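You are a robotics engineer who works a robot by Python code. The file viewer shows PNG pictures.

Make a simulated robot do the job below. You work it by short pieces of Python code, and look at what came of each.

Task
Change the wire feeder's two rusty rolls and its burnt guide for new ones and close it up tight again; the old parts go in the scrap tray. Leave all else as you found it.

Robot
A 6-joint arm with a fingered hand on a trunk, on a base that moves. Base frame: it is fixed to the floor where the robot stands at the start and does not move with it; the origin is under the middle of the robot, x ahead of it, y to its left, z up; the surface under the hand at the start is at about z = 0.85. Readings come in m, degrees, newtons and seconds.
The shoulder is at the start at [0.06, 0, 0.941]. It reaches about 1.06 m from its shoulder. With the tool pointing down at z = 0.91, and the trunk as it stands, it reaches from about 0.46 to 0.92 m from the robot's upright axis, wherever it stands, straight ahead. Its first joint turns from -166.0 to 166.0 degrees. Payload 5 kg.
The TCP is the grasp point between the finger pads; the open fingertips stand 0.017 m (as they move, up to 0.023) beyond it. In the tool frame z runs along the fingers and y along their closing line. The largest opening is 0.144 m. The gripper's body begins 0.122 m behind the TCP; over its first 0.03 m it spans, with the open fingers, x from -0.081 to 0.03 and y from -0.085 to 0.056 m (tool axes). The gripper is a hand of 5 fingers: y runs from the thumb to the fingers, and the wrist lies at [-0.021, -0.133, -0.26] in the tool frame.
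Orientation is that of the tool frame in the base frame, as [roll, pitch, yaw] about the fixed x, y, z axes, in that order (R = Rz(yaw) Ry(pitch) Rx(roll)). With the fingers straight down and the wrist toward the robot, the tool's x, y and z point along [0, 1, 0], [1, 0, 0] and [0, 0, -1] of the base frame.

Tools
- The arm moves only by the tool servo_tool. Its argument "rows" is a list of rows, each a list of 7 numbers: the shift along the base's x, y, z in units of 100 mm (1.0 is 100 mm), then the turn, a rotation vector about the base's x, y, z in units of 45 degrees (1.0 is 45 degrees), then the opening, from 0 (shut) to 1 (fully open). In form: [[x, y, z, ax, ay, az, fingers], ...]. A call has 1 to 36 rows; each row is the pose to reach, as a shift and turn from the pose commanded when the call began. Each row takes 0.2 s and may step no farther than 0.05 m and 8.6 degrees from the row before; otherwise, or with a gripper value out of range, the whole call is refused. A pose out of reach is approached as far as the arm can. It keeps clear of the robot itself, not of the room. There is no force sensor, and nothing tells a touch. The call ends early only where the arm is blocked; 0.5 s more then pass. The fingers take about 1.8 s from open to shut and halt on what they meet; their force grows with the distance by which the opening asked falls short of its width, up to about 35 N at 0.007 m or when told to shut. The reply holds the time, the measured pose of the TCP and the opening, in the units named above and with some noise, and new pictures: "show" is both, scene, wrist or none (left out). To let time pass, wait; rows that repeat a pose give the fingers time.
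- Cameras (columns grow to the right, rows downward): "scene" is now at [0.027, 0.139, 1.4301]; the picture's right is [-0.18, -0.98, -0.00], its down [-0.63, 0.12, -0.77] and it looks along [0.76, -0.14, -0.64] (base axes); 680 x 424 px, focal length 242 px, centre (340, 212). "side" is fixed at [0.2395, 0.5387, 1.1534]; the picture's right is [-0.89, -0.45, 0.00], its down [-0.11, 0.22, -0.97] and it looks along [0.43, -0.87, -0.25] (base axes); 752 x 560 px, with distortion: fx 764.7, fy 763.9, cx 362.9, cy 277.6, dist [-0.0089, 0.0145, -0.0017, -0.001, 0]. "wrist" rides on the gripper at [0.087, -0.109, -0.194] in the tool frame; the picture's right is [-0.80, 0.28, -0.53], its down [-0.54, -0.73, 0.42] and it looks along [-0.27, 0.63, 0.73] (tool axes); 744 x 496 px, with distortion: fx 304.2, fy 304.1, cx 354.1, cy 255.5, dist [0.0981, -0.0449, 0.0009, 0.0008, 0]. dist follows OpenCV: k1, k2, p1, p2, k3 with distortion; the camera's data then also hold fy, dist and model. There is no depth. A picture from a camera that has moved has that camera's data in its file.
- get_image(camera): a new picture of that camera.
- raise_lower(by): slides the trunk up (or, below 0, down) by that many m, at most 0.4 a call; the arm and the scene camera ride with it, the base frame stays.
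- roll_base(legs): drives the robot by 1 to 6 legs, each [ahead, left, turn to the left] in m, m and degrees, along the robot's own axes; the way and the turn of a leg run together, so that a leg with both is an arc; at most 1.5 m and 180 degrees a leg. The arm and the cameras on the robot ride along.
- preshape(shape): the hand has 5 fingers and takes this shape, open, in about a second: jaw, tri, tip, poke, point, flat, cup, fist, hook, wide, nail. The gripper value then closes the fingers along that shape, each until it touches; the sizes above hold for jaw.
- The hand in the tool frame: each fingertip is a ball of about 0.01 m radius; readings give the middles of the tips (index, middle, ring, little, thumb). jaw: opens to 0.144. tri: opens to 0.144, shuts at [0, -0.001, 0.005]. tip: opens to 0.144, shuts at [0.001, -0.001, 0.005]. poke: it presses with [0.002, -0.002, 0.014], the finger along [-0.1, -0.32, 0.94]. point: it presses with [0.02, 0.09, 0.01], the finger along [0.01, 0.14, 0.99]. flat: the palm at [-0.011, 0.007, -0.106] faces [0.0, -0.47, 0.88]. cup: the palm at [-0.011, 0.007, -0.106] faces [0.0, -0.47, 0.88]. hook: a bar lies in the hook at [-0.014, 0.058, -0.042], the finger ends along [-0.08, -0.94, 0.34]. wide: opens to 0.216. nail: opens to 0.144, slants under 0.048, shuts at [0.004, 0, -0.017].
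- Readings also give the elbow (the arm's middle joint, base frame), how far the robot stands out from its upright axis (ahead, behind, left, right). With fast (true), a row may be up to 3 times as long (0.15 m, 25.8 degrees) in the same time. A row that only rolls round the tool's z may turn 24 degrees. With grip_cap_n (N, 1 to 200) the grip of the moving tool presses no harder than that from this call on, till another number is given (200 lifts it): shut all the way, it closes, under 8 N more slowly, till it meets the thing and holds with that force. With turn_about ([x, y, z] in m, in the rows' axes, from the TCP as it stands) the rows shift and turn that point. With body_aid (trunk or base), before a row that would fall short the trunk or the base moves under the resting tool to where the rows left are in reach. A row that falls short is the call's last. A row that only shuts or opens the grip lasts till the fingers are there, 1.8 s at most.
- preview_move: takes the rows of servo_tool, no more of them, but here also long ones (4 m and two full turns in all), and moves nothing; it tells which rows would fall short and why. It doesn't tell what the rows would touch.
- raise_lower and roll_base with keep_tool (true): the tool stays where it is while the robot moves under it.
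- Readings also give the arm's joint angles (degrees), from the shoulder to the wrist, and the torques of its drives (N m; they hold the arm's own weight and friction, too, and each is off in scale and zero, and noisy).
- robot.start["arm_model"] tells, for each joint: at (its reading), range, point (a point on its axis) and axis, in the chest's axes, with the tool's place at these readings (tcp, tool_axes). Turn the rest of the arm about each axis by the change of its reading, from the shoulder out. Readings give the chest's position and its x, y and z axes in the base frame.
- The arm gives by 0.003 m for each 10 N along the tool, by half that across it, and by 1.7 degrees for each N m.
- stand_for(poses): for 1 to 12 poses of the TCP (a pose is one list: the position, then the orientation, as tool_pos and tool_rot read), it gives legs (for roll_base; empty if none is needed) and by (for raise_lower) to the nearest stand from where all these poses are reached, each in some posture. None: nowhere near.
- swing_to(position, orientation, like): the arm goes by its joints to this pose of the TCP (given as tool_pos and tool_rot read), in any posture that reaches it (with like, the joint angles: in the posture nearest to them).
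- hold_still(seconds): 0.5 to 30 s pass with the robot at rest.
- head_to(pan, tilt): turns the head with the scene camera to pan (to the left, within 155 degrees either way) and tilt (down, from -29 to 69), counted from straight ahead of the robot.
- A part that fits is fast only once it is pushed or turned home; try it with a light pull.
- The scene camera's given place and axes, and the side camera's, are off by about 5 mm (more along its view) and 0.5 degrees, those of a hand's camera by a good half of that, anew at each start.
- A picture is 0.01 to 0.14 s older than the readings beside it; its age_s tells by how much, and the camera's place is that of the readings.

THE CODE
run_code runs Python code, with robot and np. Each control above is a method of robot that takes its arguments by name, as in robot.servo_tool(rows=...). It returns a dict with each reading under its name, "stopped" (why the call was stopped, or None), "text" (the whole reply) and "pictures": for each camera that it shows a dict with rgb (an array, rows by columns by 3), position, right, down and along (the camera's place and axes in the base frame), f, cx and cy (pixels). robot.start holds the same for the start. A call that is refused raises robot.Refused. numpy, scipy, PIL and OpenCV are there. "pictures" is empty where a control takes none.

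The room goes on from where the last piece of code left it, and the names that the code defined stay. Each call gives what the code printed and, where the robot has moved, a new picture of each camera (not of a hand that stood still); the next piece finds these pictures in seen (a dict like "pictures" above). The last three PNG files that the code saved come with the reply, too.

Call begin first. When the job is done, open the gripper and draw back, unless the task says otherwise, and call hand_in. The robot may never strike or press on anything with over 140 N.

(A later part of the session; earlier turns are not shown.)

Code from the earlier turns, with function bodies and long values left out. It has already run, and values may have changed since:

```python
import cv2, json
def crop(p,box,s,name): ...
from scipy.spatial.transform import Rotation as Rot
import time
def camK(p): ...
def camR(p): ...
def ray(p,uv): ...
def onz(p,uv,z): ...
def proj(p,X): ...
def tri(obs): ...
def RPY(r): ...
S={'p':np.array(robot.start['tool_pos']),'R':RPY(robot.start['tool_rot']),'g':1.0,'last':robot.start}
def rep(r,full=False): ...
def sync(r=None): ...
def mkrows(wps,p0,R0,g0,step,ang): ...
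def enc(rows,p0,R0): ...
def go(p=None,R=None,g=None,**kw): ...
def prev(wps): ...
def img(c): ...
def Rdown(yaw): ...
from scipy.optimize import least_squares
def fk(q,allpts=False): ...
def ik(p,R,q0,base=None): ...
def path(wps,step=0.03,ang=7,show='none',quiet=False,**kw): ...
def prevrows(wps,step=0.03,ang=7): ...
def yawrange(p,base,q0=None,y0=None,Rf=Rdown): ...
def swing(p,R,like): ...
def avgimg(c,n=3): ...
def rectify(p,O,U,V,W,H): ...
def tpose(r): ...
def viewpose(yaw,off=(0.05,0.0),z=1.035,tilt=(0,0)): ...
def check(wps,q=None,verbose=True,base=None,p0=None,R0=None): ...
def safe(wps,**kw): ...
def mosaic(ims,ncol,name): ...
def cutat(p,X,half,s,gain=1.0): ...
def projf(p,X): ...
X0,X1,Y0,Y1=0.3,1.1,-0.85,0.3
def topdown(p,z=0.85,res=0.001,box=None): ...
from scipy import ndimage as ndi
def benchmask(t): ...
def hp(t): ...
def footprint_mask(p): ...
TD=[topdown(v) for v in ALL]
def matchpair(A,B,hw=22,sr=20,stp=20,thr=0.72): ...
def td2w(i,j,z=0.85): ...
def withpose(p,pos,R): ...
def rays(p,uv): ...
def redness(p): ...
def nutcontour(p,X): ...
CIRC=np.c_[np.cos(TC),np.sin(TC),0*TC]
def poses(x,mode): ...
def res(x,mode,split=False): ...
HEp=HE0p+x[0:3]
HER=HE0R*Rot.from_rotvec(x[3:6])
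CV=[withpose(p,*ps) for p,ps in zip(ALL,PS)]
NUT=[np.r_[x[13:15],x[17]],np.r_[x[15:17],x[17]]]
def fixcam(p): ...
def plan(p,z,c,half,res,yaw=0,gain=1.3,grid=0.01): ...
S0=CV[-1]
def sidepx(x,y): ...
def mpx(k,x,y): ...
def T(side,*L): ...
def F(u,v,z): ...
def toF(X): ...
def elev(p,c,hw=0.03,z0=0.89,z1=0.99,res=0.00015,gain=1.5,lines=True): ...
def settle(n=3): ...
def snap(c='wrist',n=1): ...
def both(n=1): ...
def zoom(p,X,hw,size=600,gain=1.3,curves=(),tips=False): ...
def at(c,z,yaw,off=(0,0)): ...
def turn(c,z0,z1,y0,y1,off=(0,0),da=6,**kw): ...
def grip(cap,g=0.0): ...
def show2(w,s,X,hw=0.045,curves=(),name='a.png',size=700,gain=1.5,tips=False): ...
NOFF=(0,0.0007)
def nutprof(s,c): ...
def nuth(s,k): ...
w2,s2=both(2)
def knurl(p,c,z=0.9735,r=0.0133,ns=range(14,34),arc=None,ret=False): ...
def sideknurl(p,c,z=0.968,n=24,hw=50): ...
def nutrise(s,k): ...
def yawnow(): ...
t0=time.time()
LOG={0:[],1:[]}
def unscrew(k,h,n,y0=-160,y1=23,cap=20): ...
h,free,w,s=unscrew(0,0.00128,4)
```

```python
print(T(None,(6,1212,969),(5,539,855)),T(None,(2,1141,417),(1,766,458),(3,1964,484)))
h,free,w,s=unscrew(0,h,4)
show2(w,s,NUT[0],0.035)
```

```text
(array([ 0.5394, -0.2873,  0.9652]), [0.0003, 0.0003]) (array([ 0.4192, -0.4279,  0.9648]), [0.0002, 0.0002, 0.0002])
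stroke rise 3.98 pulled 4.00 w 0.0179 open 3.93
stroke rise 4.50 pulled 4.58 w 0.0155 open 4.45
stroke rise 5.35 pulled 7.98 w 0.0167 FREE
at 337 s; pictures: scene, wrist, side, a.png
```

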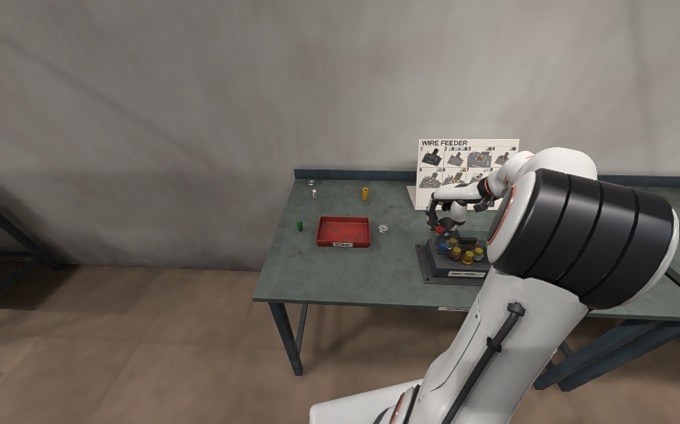

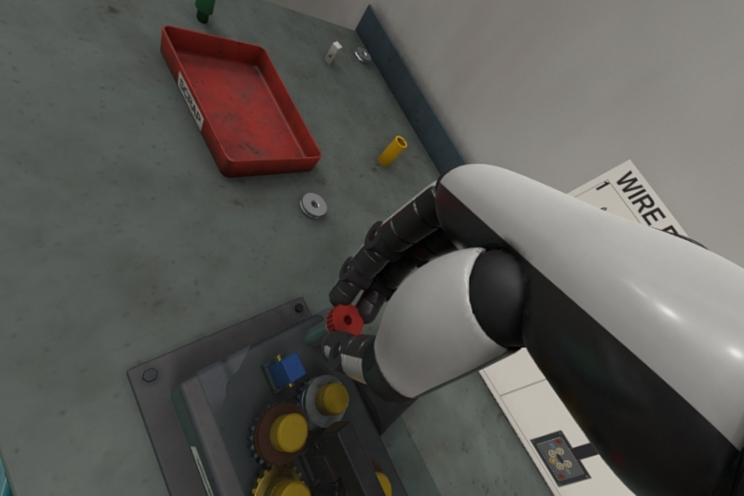

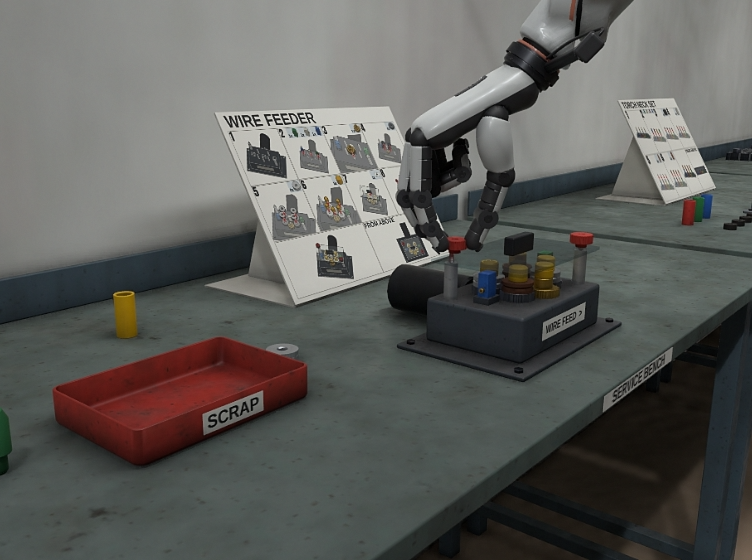

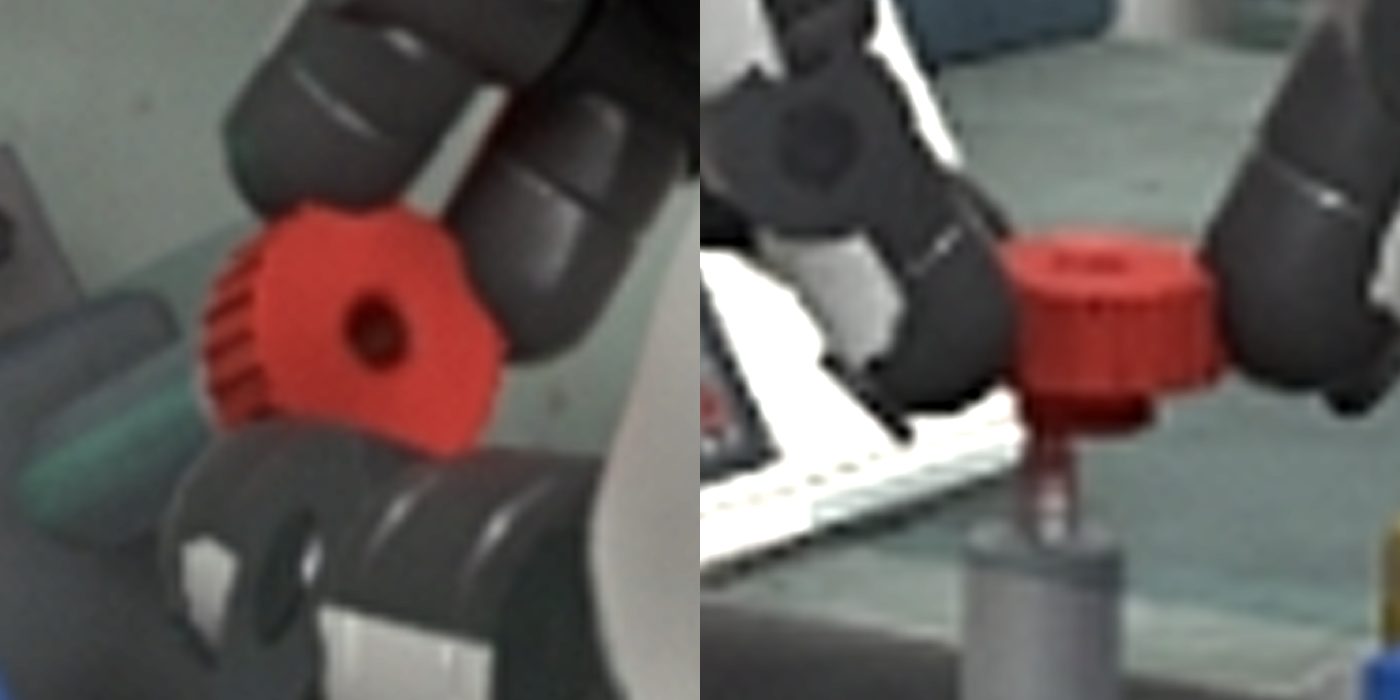

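```python
go(S['p']+[0,0,0.02],step=0.008)
REF={'n':np.zeros(TD[0].shape[:2],'f4'),'d':np.zeros(TD[0].shape[:2],'f4')}
_Y,_X=np.meshgrid(np.arange(Y1,Y0,-.001),np.arange(X1,X0,-.001))
def resw(p):
    d=np.sqrt((_X-p['position'][0])**2+(_Y-p['position'][1])**2+(0.85-p['position'][2])**2)
    return ((p['position'][2]-0.85)/d*(p['f']/304*0.4/d)**2).astype('f4')**2
def addref(p):
    h,m=hp(topdown(p));m=m*footprint_mask(p);w_=cv2.GaussianBlur(m,(0,0),3)*m*resw(p)
    REF['n']+=h*w_;REF['d']+=w_
for p in CV:addref(p)
def refimg(): return REF['n']/np.maximum(REF['d'],1e-6),(REF['d']>0.003).astype('f4')
def localize(p,sr=8,verbose=True,sig=(0.002,0.004),iters=1):
    for it in range(iters):
        h,m=hp(topdown(p));m=m*footprint_mask(p)
        mm=matchpair((h,m),refimg(),sr=sr,stp=18,thr=0.7)
        if len(mm)<8: print('localize: few matches',len(mm));return p
        uv=projf(p,td2w(mm[:,0],mm[:,1]));Xw=td2w(mm[:,2],mm[:,3]);n=rays(p,uv);R0=camR(p);o0=p['position']
        def f(x):
            Xc=(Xw-o0-x[:3])@(Rot.from_rotvec(x[3:]).as_matrix()@R0)
            return np.r_[((Xc[:,:2]/Xc[:,2:]-n[:,:2])*p['f']/0.35).ravel(),x[:3]/sig[0],x[3:]/sig[1]]
        s=least_squares(f,np.zeros(6),loss='cauchy',x_scale=1e-3)
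        p=withpose(p,o0+s.x[:3],Rot.from_rotvec(s.x[3:]).as_matrix()@R0)
    if p['cam']=='wrist':
        p['rp'],p['rR']=p.get('rp',p['tp']),p.get('rR',p['tR'])
        p['tR']=Rot.from_matrix(camR(p))*HER.inv();p['tp']=p['position']-p['tR'].apply(HEp)
        if verbose:print('loc n=%d res=%.2fpx true-read'%(len(mm),np.median(np.abs(s.fun[:-6]))*.35),((p['tp']-p['rp'])*1e3).round(1),'true-cmd',((p['tp']-p['cp'])*1e3).round(1),(p['tR']*p['cR'].inv()).as_rotvec(degrees=True).round(2))
    return p
def look(n=1,**kw):
    w,s=both(n);w=localize(w,**kw);s['tp'],s['tR']=w['tp'],w['tR'];return w,s
def sample(p,uv):
    f=p['rgb'].astype('f4');return np.stack([ndi.map_coordinates(f[...,c],[uv[...,1],uv[...,0]],order=3,mode='nearest') for c in range(3)],-1)
def hole(p,X,rad=0.0032,search=0.006,dark=True,chan=0):
    # centre pixel of a dark hole near X (horizontal circle of radius rad)
    res=0.0001;n=int(2*(search+2*rad)/res);t=(np.arange(n)-(n-1)/2)*res;A,B=np.meshgrid(t,t)
    W=np.array(X)+np.c_[A.ravel(),B.ravel(),0*A.ravel()];uv=projf(p,W).astype('f4')
    im=cv2.remap(p['rgb'][...,chan].astype('f4'),uv[:,0].reshape(n,n),uv[:,1].reshape(n,n),cv2.INTER_CUBIC)
    k=int(2*rad/res);tt=np.arange(-k,k+1)*res;rr=np.hypot(*np.meshgrid(tt,tt))
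    ker=((rr-rad)*np.exp(-((rr-rad)/0.0009)**2)).astype('f4');ker[ker>0]/=ker[ker>0].sum();ker[ker<0]/=-ker[ker<0].sum()
    c=cv2.matchTemplate(im,ker*(1 if dark else -1),cv2.TM_CCORR);y,x=np.unravel_index(c.argmax(),c.shape)
    return np.array(X)+[t[x+k],t[y+k],0],float(c.max())
t0=time.time();w,s=look(2);print(time.time()-t0);print(w['tips'][[0,1,4]])
zt=w['tp'][2]-0.002
Xn,sc=hole(w,np.r_[w['tp'][:2],zt]);print(Xn,sc,w['tR'].inv().apply(Xn-w['tp']))
def nutc(X,R=None):
    return [X+CIRC*0.014,X+CIRC[::3]*0.0032,X+CIRC*0.014-[0,0,0.0105],X+CIRC[::2]*0.007-[0,0,0.016]]
show2(w,s,Xn-[0,0,.008],0.035,nutc(Xn),tips=True)
print(hole(w2,NUT[0]+[0,0,.001]),hole(localize(w2),NUT[0]+[0,0,.001]))
```

```text
t=338.1 pos=[0.5369, -0.2869, 1.0035] rot=[179.9, 0.2, 113.2] w=0.0155 stop=None J=[44.7, 12.2, 0.0, 99.2, 20.9, 70.2, -105.7]
loc n=392 res=0.07px true-read [-0.2 -0.2  0. ] true-cmd [-2.1  0.2  0. ] [-0.01 -0.13  0.35]
8.629645109176636
[[ 0.0129  0.0154  0.0065]
 [-0.0114  0.0156  0.0061]
 [ 0.     -0.0222  0.0042]]
[ 0.5358 -0.2869  1.0012] 42.03848648071289 [ 0.0007 -0.0006  0.002 ]
loc n=352 res=0.08px true-read [-1.2  0.3  0.1] true-cmd [-1.5 -0.6 -0.4] [ 0.14 -0.08 -0.  ]
(array([ 0.5397, -0.2876,  0.9736]), 54.1342887878418) (array([ 0.5386, -0.2873,  0.9736]), 54.14425277709961)
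at 339 s; pictures: scene, wrist, side, a.png
```

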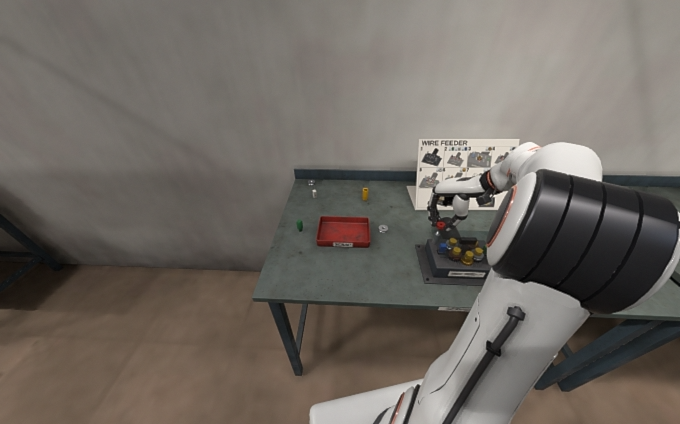

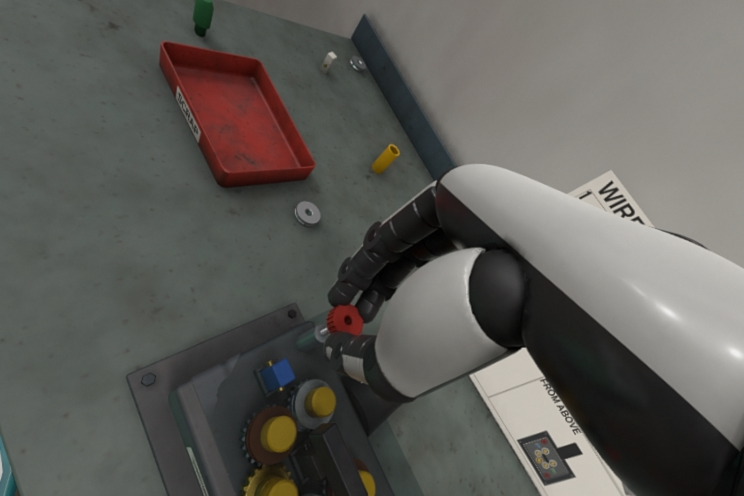

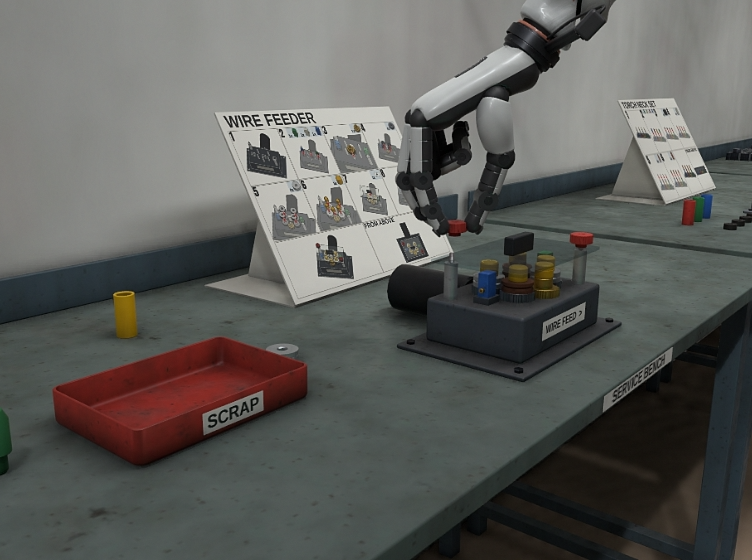

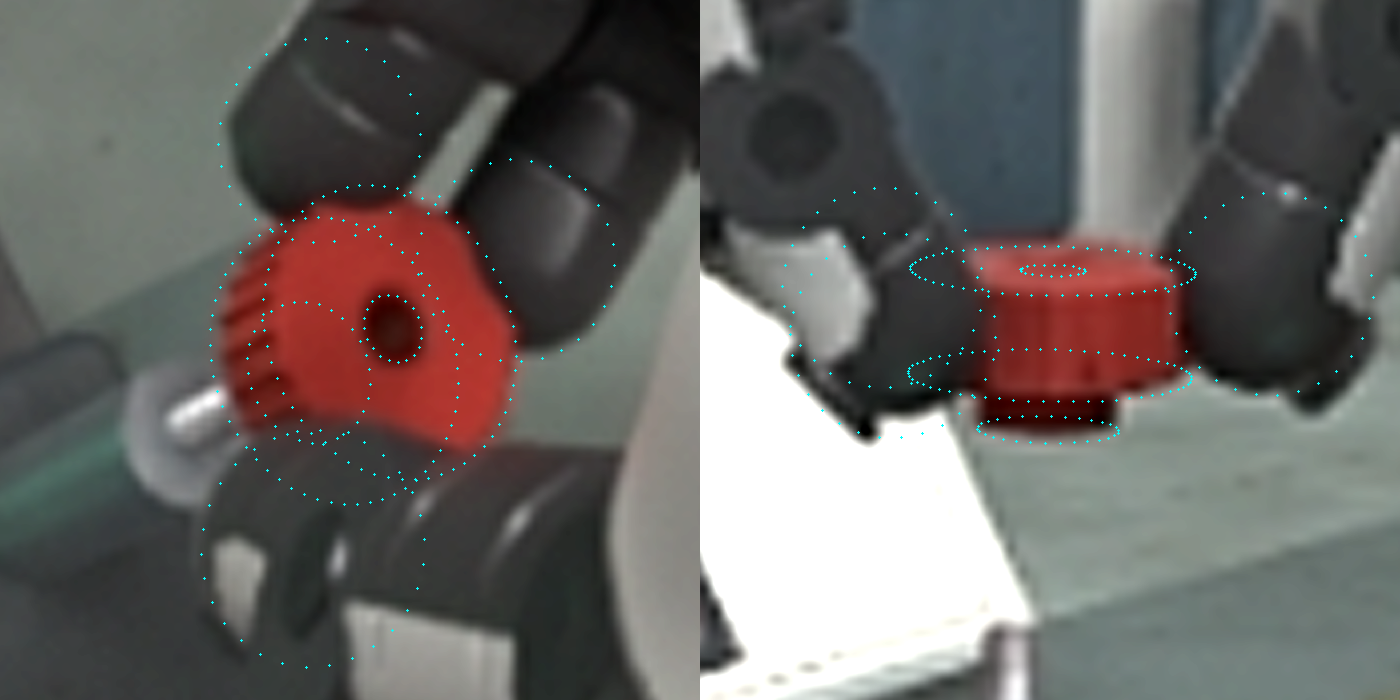

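```python
def retrue(w):
    # make the tracked command pose equal to the true pose seen in w
    S['p']=S['p']+(w['tp']-w['cp'])
S['p']=S['p']+[-0.001,0,0]
PN=[np.array([0.58,-0.09]),np.array([0.58,-0.16])]
wp=[((0.54,-0.27,1.02),Rdown(10),None),(*at(PN[0],1.0,0),None),(*at(PN[0],0.885,0),None)]
check(wp+[(*at(PN[0],0.868,0),None)])
safe(wp)
w,s=look();zt=w['tp'][2]-0.0018
Xn,sc=hole(w,np.r_[w['tp'][:2],zt]);print(Xn,sc,w['tR'].inv().apply(Xn-w['tp']))
show2(w,s,Xn-[0,0,.012],0.035,nutc(Xn),tips=False)
```

```text
ok err 0.0000 jump 9 min [  16.   -4.    0.   99.   10.   16. -106.] max [ 45.  12.   0. 127.  41.  70. -39.]
t=341.7 pos=[0.5797, -0.0891, 0.8853] rot=[-179.9, 0.2, 90.1] w=0.0158 stop=None J=[15.9, 4.9, 0.0, 126.6, 32.1, 18.3, -53.2]
loc n=184 res=0.10px true-read [-2.2  1.2  1. ] true-cmd [-1.3  2.2  0.3] [-0.08  0.18  0.1 ]
[ 0.5779 -0.0872  0.8835] 39.063209533691406 [ 0.0006 -0.0007  0.0018]
at 343 s; pictures: scene, wrist, side, a.png
```

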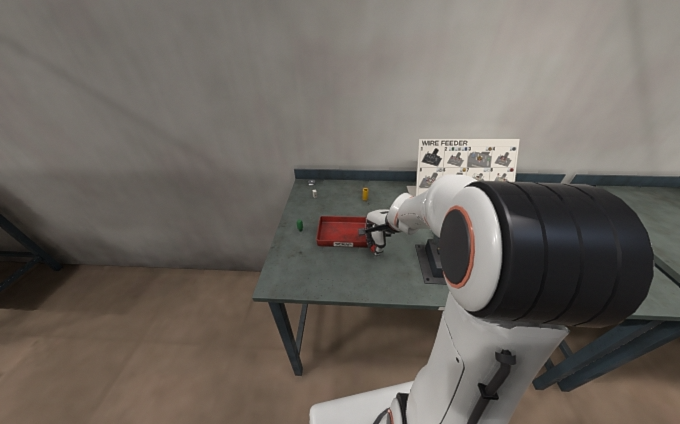

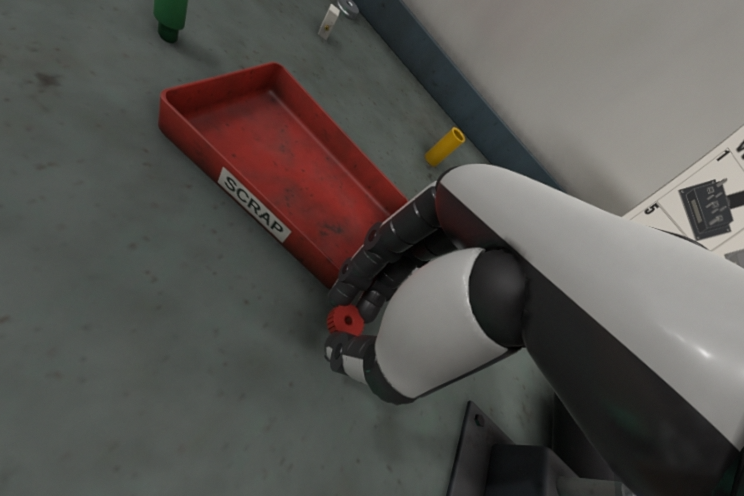

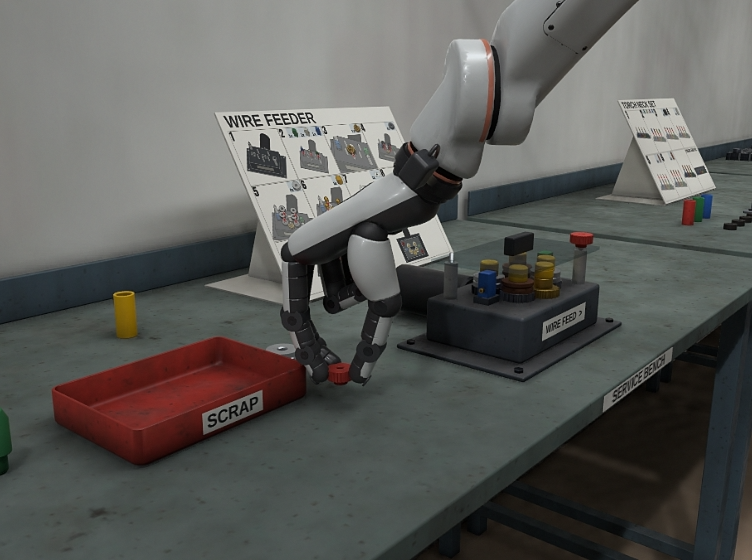

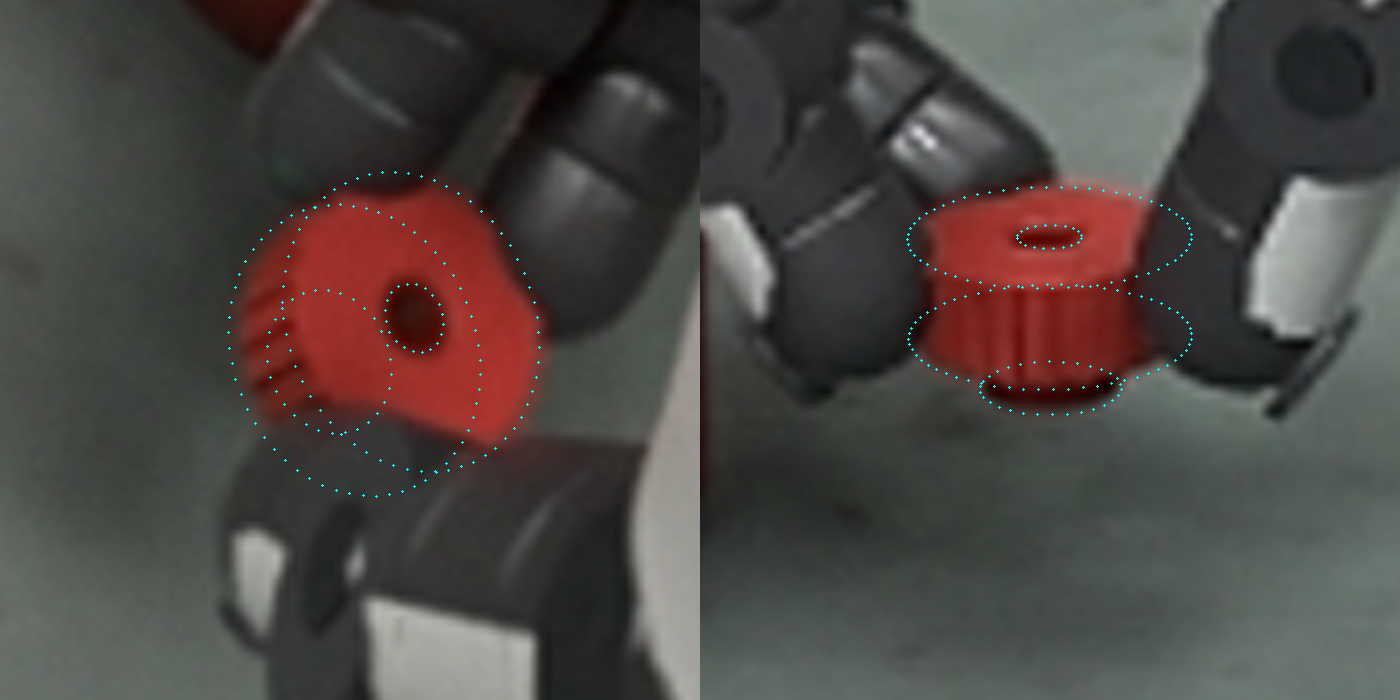

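```python
PN=[np.array([0.555,-0.09]),np.array([0.555,-0.16])]
check([(*at(PN[0],0.885,0),None),(*at(PN[0],0.8675,0),None)])
safe([(*at(PN[0],0.885,0),None)]);go(*at(PN[0],0.872,0),step=0.005);settle();go(*at(PN[0],0.8672,0),step=0.002);settle()
w,s=look()
go(g=0.28);go(S['p']+[0,0,0.04],step=0.01)
w2_,s2_=look();PN0,sc=hole(w2_,np.r_[PN[0],0.8655]);print(PN0,sc)
mosaic([zoom(p,PN0,0.04,500,1.5) for p in(s,w2_,s2_)],3,'a.png')
```

```text
ok err 0.0000 jump 8 min [ 16.   2.   0. 126.  32.  16. -66.] max [ 17.   5.   0. 132.  45.  18. -53.]
t=343.4 pos=[0.5564, -0.0892, 0.8853] rot=[179.9, 0.2, 90.0] w=0.0155 stop=None J=[16.9, 1.5, 0.0, 130.8, 36.1, 17.8, -57.8]
t=344.5 pos=[0.5545, -0.091, 0.872] rot=[-179.8, 0.2, 90.1] w=0.0163 stop=None J=[17.0, 3.1, 0.0, 131.2, 41.3, 16.4, -62.5]
t=346.0 pos=[0.5553, -0.089, 0.869] rot=[-179.8, 0.2, 90.1] w=0.0163 stop=None J=[16.9, 3.5, 0.0, 131.4, 42.9, 15.8, -63.9]
loc n=176 res=0.11px true-read [-2.1  0.7 -1.1] true-cmd [-1.8  1.8  0.7] [-0.1   0.18  0.11]
t=348.7 pos=[0.5551, -0.0895, 0.8672] rot=[-179.8, 0.2, 90.1] w=0.0444 stop=None J=[17.0, 3.6, 0.0, 131.4, 43.5, 15.8, -64.5]
t=350.0 pos=[0.5552, -0.0902, 0.9077] rot=[-179.9, 0.2, 90.1] w=0.0413 stop=None J=[17.1, -1.0, 0.0, 129.6, 27.9, 21.4, -51.3]
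loc n=217 res=0.10px true-read [-2.7  1.   0.4] true-cmd [-2.6  0.8  0.5] [-0.08  0.2   0.11]
[ 0.5519 -0.0881  0.8655] 47.60447692871094
at 351 s; pictures: scene, wrist, side, a.png
```

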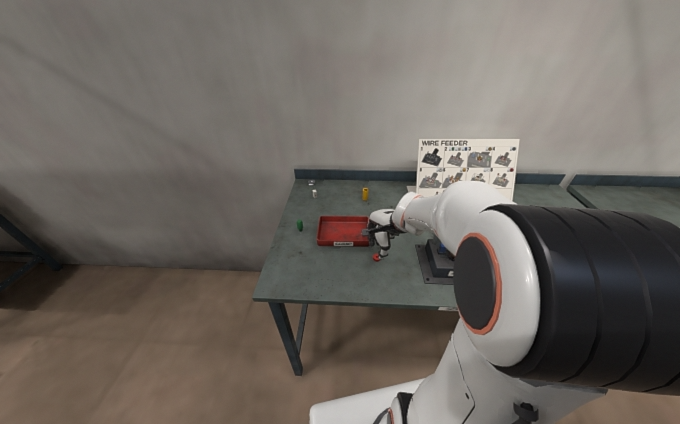

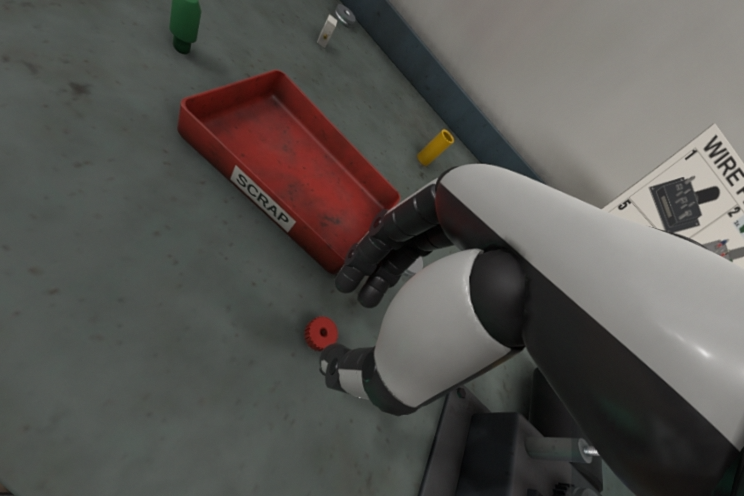

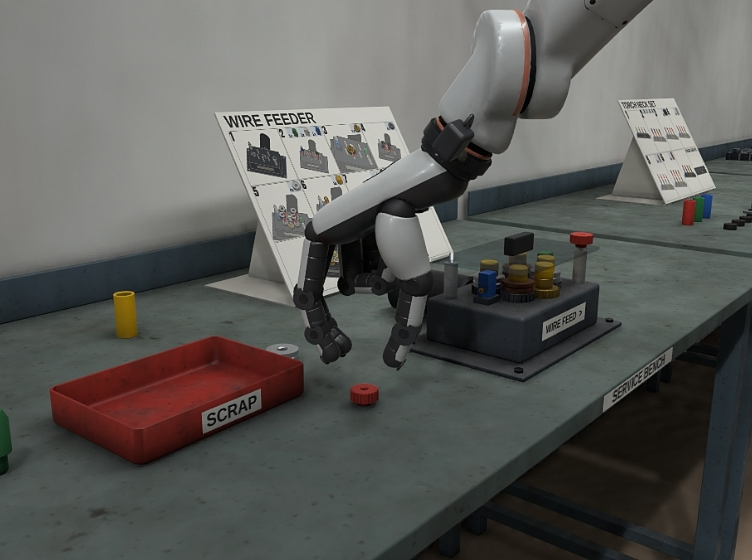

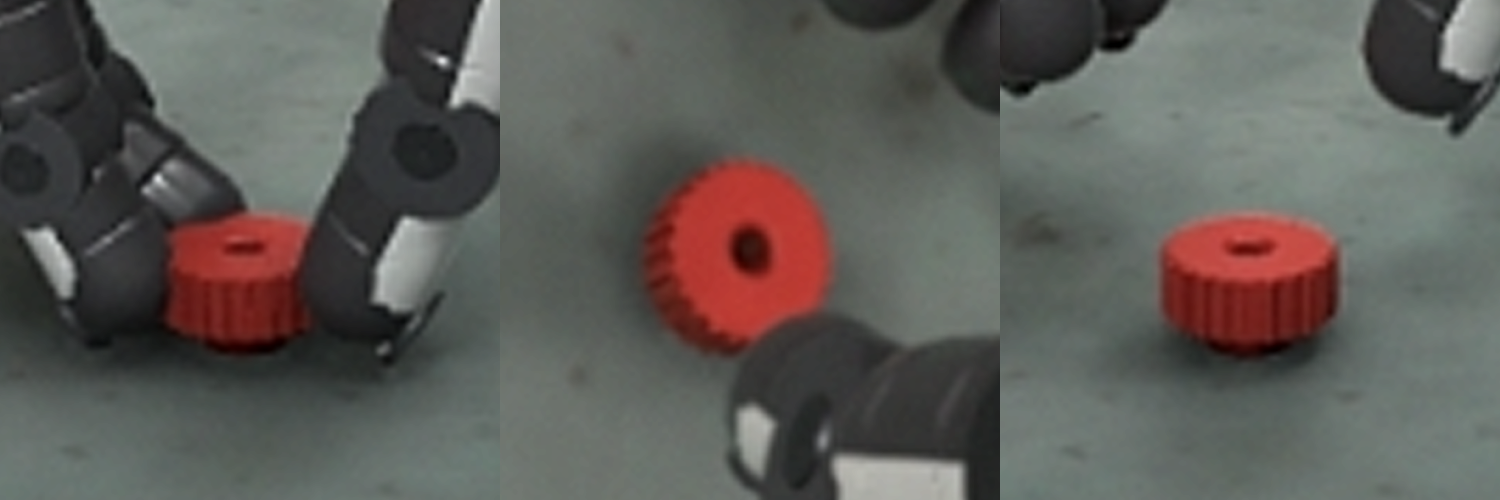

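```python
PNL=PN0.copy()
NOFF=(0.0006,-0.0007)
safe([(S['p']+[0,0,0.12],None,None),(*at(NUT[1],1.03,-20),None),(*at(NUT[1],0.998,-20),None)])
print(check([(*at(NUT[1],0.977,y,NOFF),None) for y in(-100,-170,-100,-30,23)]))
def errmap(c,z,yaws,y_from):
    E=[]
    turn(c,z,z,y_from,yaws[0]-6,NOFF,da=7.5,quiet=True);y0=yaws[0]-6
    for y in yaws:
        turn(c,z,z,y0,y,NOFF,quiet=True);y0=y;w,s=look();E.append(w['tp']-w['cp']);addref(w)
    return np.array(yaws),np.array(E)
EM={}
EM[1]=errmap(NUT[1],0.998,[-160,-115,-70,-25,23],-20);S['yaw']=23
```

```text
t=354.9 pos=[0.4187, -0.4284, 0.9986] rot=[180.0, -0.1, 70.3] w=0.0413 stop=None J=[60.7, 5.2, 0.0, 108.8, 23.0, 49.2, -75.8]
ok err 0.0000 jump 19 min [  36.   -0.    0.   77.  -69.   29. -126.] max [ 64.  31.   0. 117.  26. 121.  92.]
True
loc n=128 res=0.13px true-read [ 0.  -2.   0.4] true-cmd [ 1.6 -1.3  0.3] [ 0.14 -0.29  0.05]
loc n=269 res=0.07px true-read [ 1.2 -1.1 -0.5] true-cmd [ 0.8 -0.3  0.5] [0.13 0.08 0.09]
loc n=186 res=0.06px true-read [0.8 0.3 0.6] true-cmd [0.9 0.7 0.3] [-0.12  0.07 -0.04]
loc n=146 res=0.08px true-read [-0.6  0.6 -0.8] true-cmd [ 0.8 -0.4 -0.6] [-0.16 -0.09  0.08]
loc n=382 res=0.08px true-read [ 1.7 -0.8  0.1] true-cmd [ 0.1 -0.5 -0.4] [-0.03  0.14  0.06]
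at 377 s; pictures: scene, wrist, side
```

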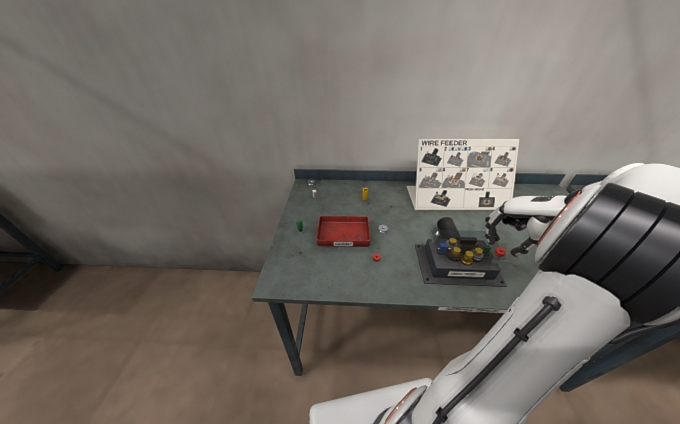

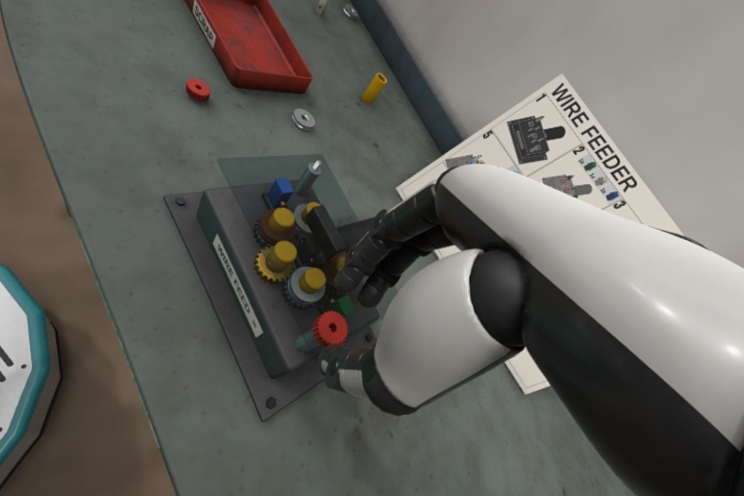

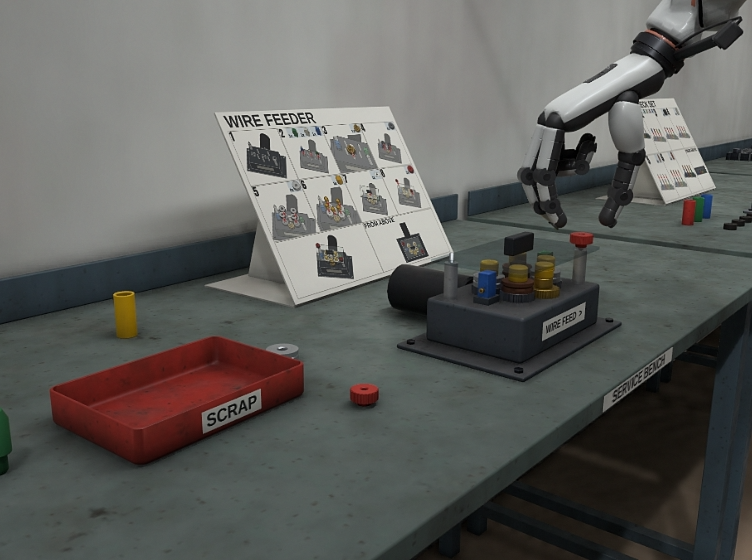

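```python
CORR={0:np.array([-0.0003,0.0,0]),1:np.array([-0.0008,0.0004,0])}
def nk(k): return NUT[k]+CORR[k]
turn(nk(1),0.998,0.998,23,-10,NOFF,quiet=True);go(*at(nk(1),0.9752,-10,NOFF),step=0.008);settle()
w,s=both(2);print('open',sideknurl(s,NUT[1],hw=40),sideknurl(S0,NUT[1],hw=40),S['last']['joint torques'])
grip(200)
L=[]
for y in(-10,-7,-4,-1,3,8,13,18,23):
    go(*at(nk(1),0.9752,y,NOFF),quiet=True);w,s=both();L.append((w,s))
    print(y,sideknurl(s,NUT[1],hw=35),round(nutrise(s,1)*1e3,2),S['last']['joint torques'],S['last']['tool_rot'],S['last']['grip_width'])
S['yaw']=23
go(g=0.3,quiet=True);w,s=both(2);print('open',nutrise(s,1)*1e3,sideknurl(s,NUT[1],hw=40))
mosaic([zoom(w,NUT[1],0.022,380,1.5) for w,s in L],5,'a.png')
```

```text
t=379.7 pos=[0.4197, -0.4281, 0.9744] rot=[180.0, 0.2, 80.1] w=0.0413 stop=None J=[62.2, 9.2, 0.0, 107.2, 26.2, 54.4, -90.9]
open (np.float64(0.81), 13.7) (np.float64(1.35), 9.2) [-0.86, -24.36, 0.03, -14.46, 1.92, 0.15, 0.15]
grip w 0.0129 tips [0.0135, 0.0158, 0.0062] [-0.0122, 0.0144, 0.0047] [-0.0004, -0.021, 0.0037]
-10 (np.float64(0.59), 14.7) -0.88 [-2.16, -25.88, 0.02, -15.32, 2.7, 0.85, 0.35] [180.0, 0.3, 80.1] 0.013
-7 (np.float64(1.88), 2.4) -0.82 [-1.9, -26.4, -0.13, -16.15, 2.96, 0.68, 0.32] [-179.8, 0.1, 83.1] 0.0132
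-4 (np.float64(0.44), 0.9) -0.75 [-1.55, -27.15, -0.04, -15.97, 2.98, 0.84, 0.32] [-179.7, 0.0, 86.0] 0.0131
-1 (np.float64(1.93), 5.3) -0.68 [-1.81, -27.35, 0.26, -16.03, 3.18, 0.81, 0.22] [-179.8, 0.0, 88.9] 0.0132
3 (np.float64(1.61), 10.7) -0.55 [-1.67, -27.56, 0.29, -16.08, 3.34, 1.08, 0.26] [-179.9, -0.1, 93.3] 0.0132
8 (np.float64(0.53), 14.8) -0.52 [-1.79, -28.56, 0.02, -15.08, 3.29, 1.2, 0.22] [180.0, -0.2, 97.8] 0.012
13 (np.float64(1.43), 10.7) -0.55 [-1.71, -27.2, -0.01, -15.15, 3.21, 1.32, 0.21] [179.8, 0.1, 103.1] 0.012
18 (np.float64(1.25), 12.0) -0.52 [-1.78, -27.1, 0.06, -14.41, 2.92, 1.42, 0.2] [179.9, -0.1, 107.9] 0.0119
23 (np.float64(2.18), 1.1) -0.48 [-1.79, -28.33, -0.01, -14.16, 3.0, 1.52, 0.26] [179.8, 0.1, 113.0] 0.0119
open -0.55 (np.float64(2.03), 1.5)
at 395 s; pictures: scene, wrist, side, a.png
```

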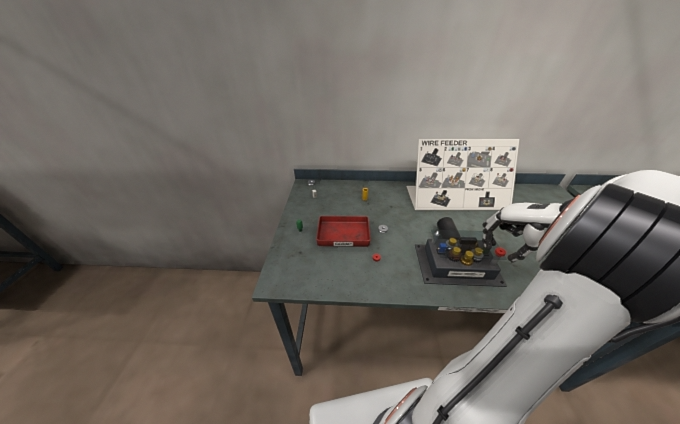

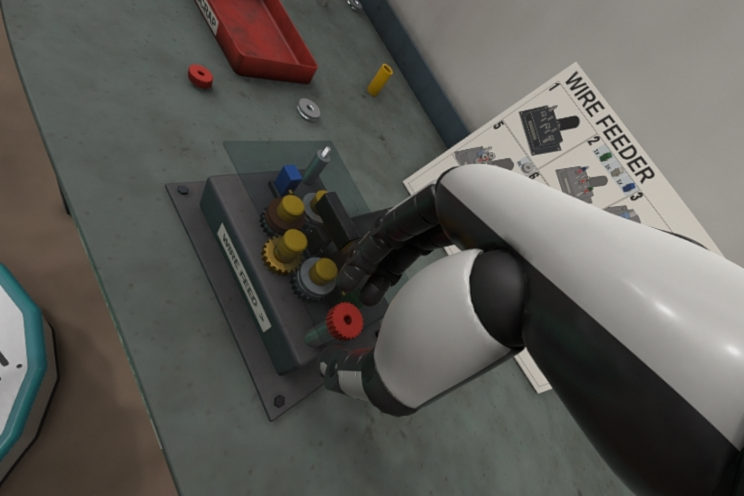

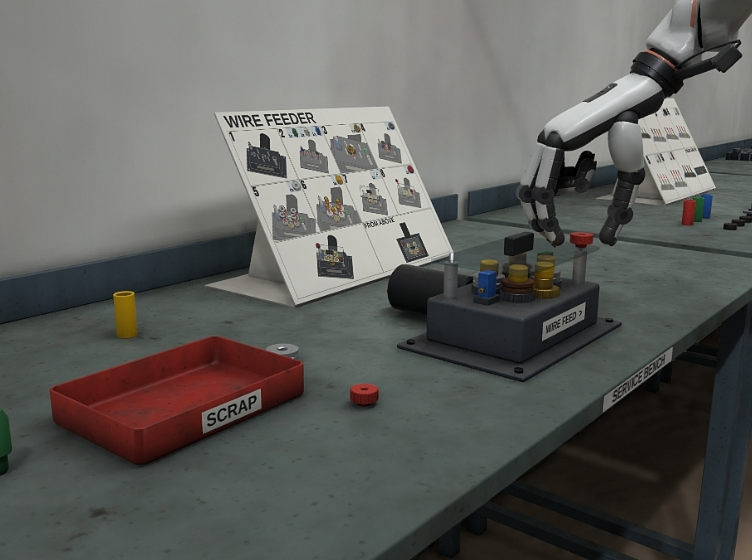

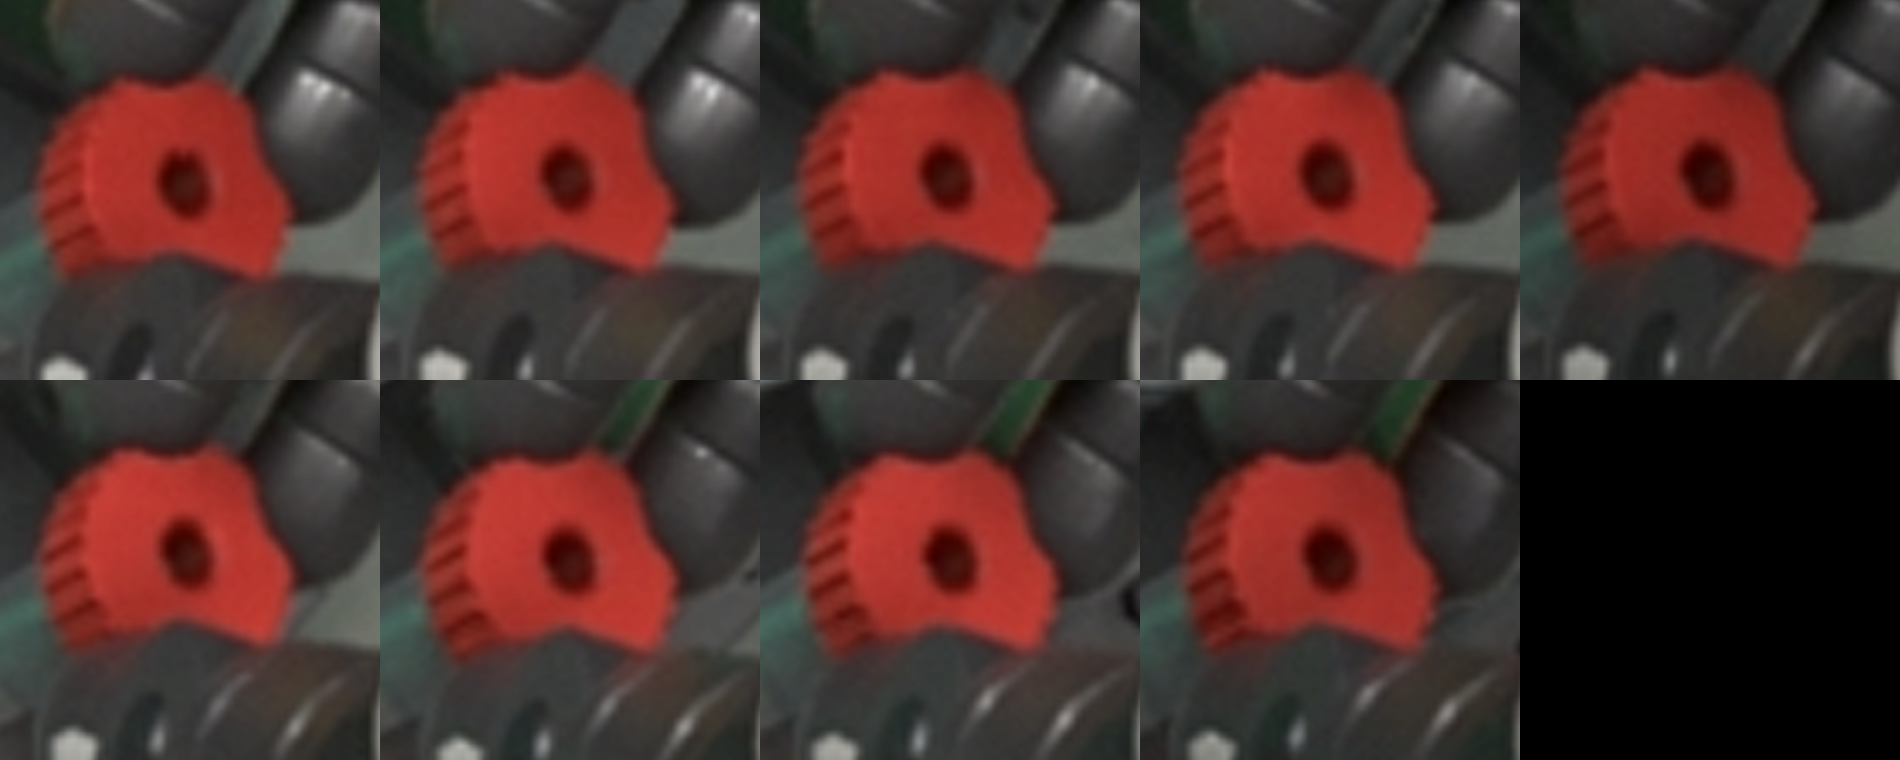

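```python
def shift(a,b,box):
    x0,y0,x1,y1=box;A=a['rgb'][y0:y1,x0:x1].astype('f4').mean(2);B=b['rgb'][y0:y1,x0:x1].astype('f4').mean(2)
    M=np.eye(2,3,dtype='f4')
    try:_,M=cv2.findTransformECC(A,B,M,cv2.MOTION_TRANSLATION,(3,100,1e-6),None,1);return M[:,2].round(2)
    except Exception as e:return None
for n,box in dict(label=(535,295,595,345),card=(225,110,400,200),tray=(195,385,270,440),nutR=(568,228,596,252),handle=(500,228,536,258),postR=(570,250,592,285)).items():print(n,shift(S0,s,box))
mosaic([elev(p,NUT[1],0.025,0.94,0.99,0.0001) for p in(S0,L[0][1],s)],3,'a.png')
```

```text
label [-0.03  0.03]
card [-0. -0.]
tray [-1.49 -1.58]
nutR [-0.06  0.04]
handle [0.05 0.08]
postR [ 0.01 -0.22]
at 395 s; pictures: a.png
```

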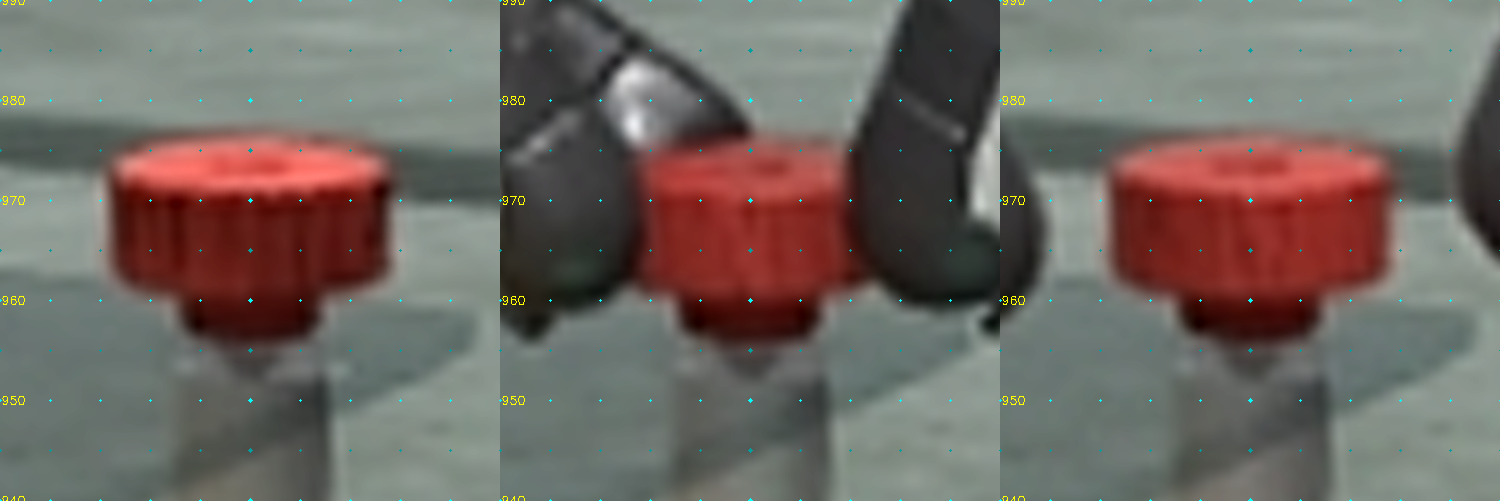

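```python
NREF={0:(s2,0.0),1:(s,0.00009)}
def nutrise(s,k):
    r=nutprof(s,NUT[k]);r0=nutprof(NREF[k][0],NUT[k]);z=np.arange(len(r))
    ds=np.arange(-15,170,0.25);c=[np.corrcoef(np.interp(z+d,z,r0),r)[0,1] for d in ds]
    return ds[int(np.argmax(c))]*1e-4+NREF[k][1]
def unscrew(k,h,n,y0=-160,y1=23,cap=20):
    for i in range(n):
        z=0.9752+h
        turn(nk(k),z,z,S['yaw'],y0,NOFF,da=7.5,quiet=True);settle(2)
        go(g=0,quiet=True,grip_cap_n=cap);settle(2)
        turn(nk(k),z,z+(y1-y0)/360e3,y0,y1,NOFF,quiet=True);S['yaw']=y1
        if h>0.0033:
            w,s=both();h1=nutrise(s,k)
            go(S['p']+[0,0,0.0025],quiet=True);w,s=both();h2=nutrise(s,k)
            print('stroke rise %.2f pulled %.2f'%(h1*1e3,h2*1e3),'w',S['last']['grip_width'],end=' ')
            if h2-h1>0.0012 or h2-h>0.002: print('FREE');return h2,True,w,s
            go(S['p']-[0,0,0.0025],quiet=True)
        go(g=0.3,quiet=True);w,s=both(2);hn=nutrise(s,k);print('open %.2f'%(hn*1e3));LOG[k].append(hn)
        if hn-h<0.0002: return hn,False,w,s
        h=hn
    return h,False,w,s
h,free,w,s=unscrew(1,0.00009,6)
```

```text
open 0.67
open 1.31
open 1.84
open 2.36
open 2.84
open 3.44
at 541 s; pictures: scene, wrist, side
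```

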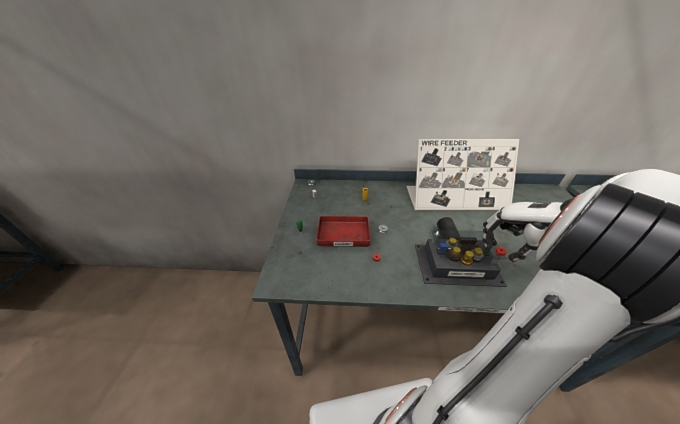

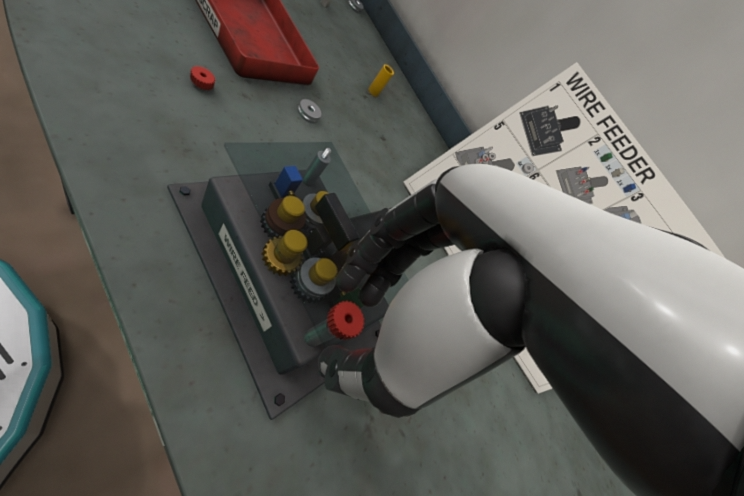

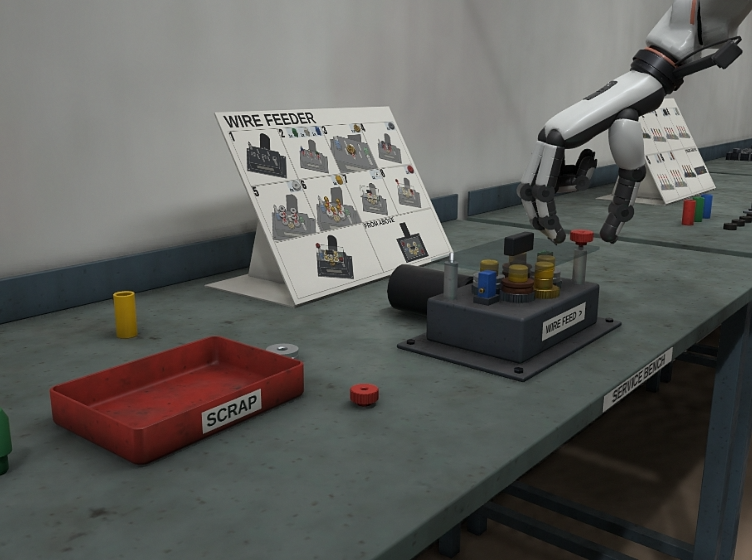

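```python
if not free: h,free,w,s=unscrew(1,h,5)
show2(w,s,NUT[1],0.035)
```

```text
stroke rise 3.84 pulled 3.84 w 0.0152 open 3.77
stroke rise 4.26 pulled 4.26 w 0.0174 open 4.26
stroke rise 4.77 pulled 4.69 w 0.0159 open 4.72
stroke rise 6.04 pulled 8.09 w 0.0157 FREE
at 641 s; pictures: scene, wrist, side, a.png
```

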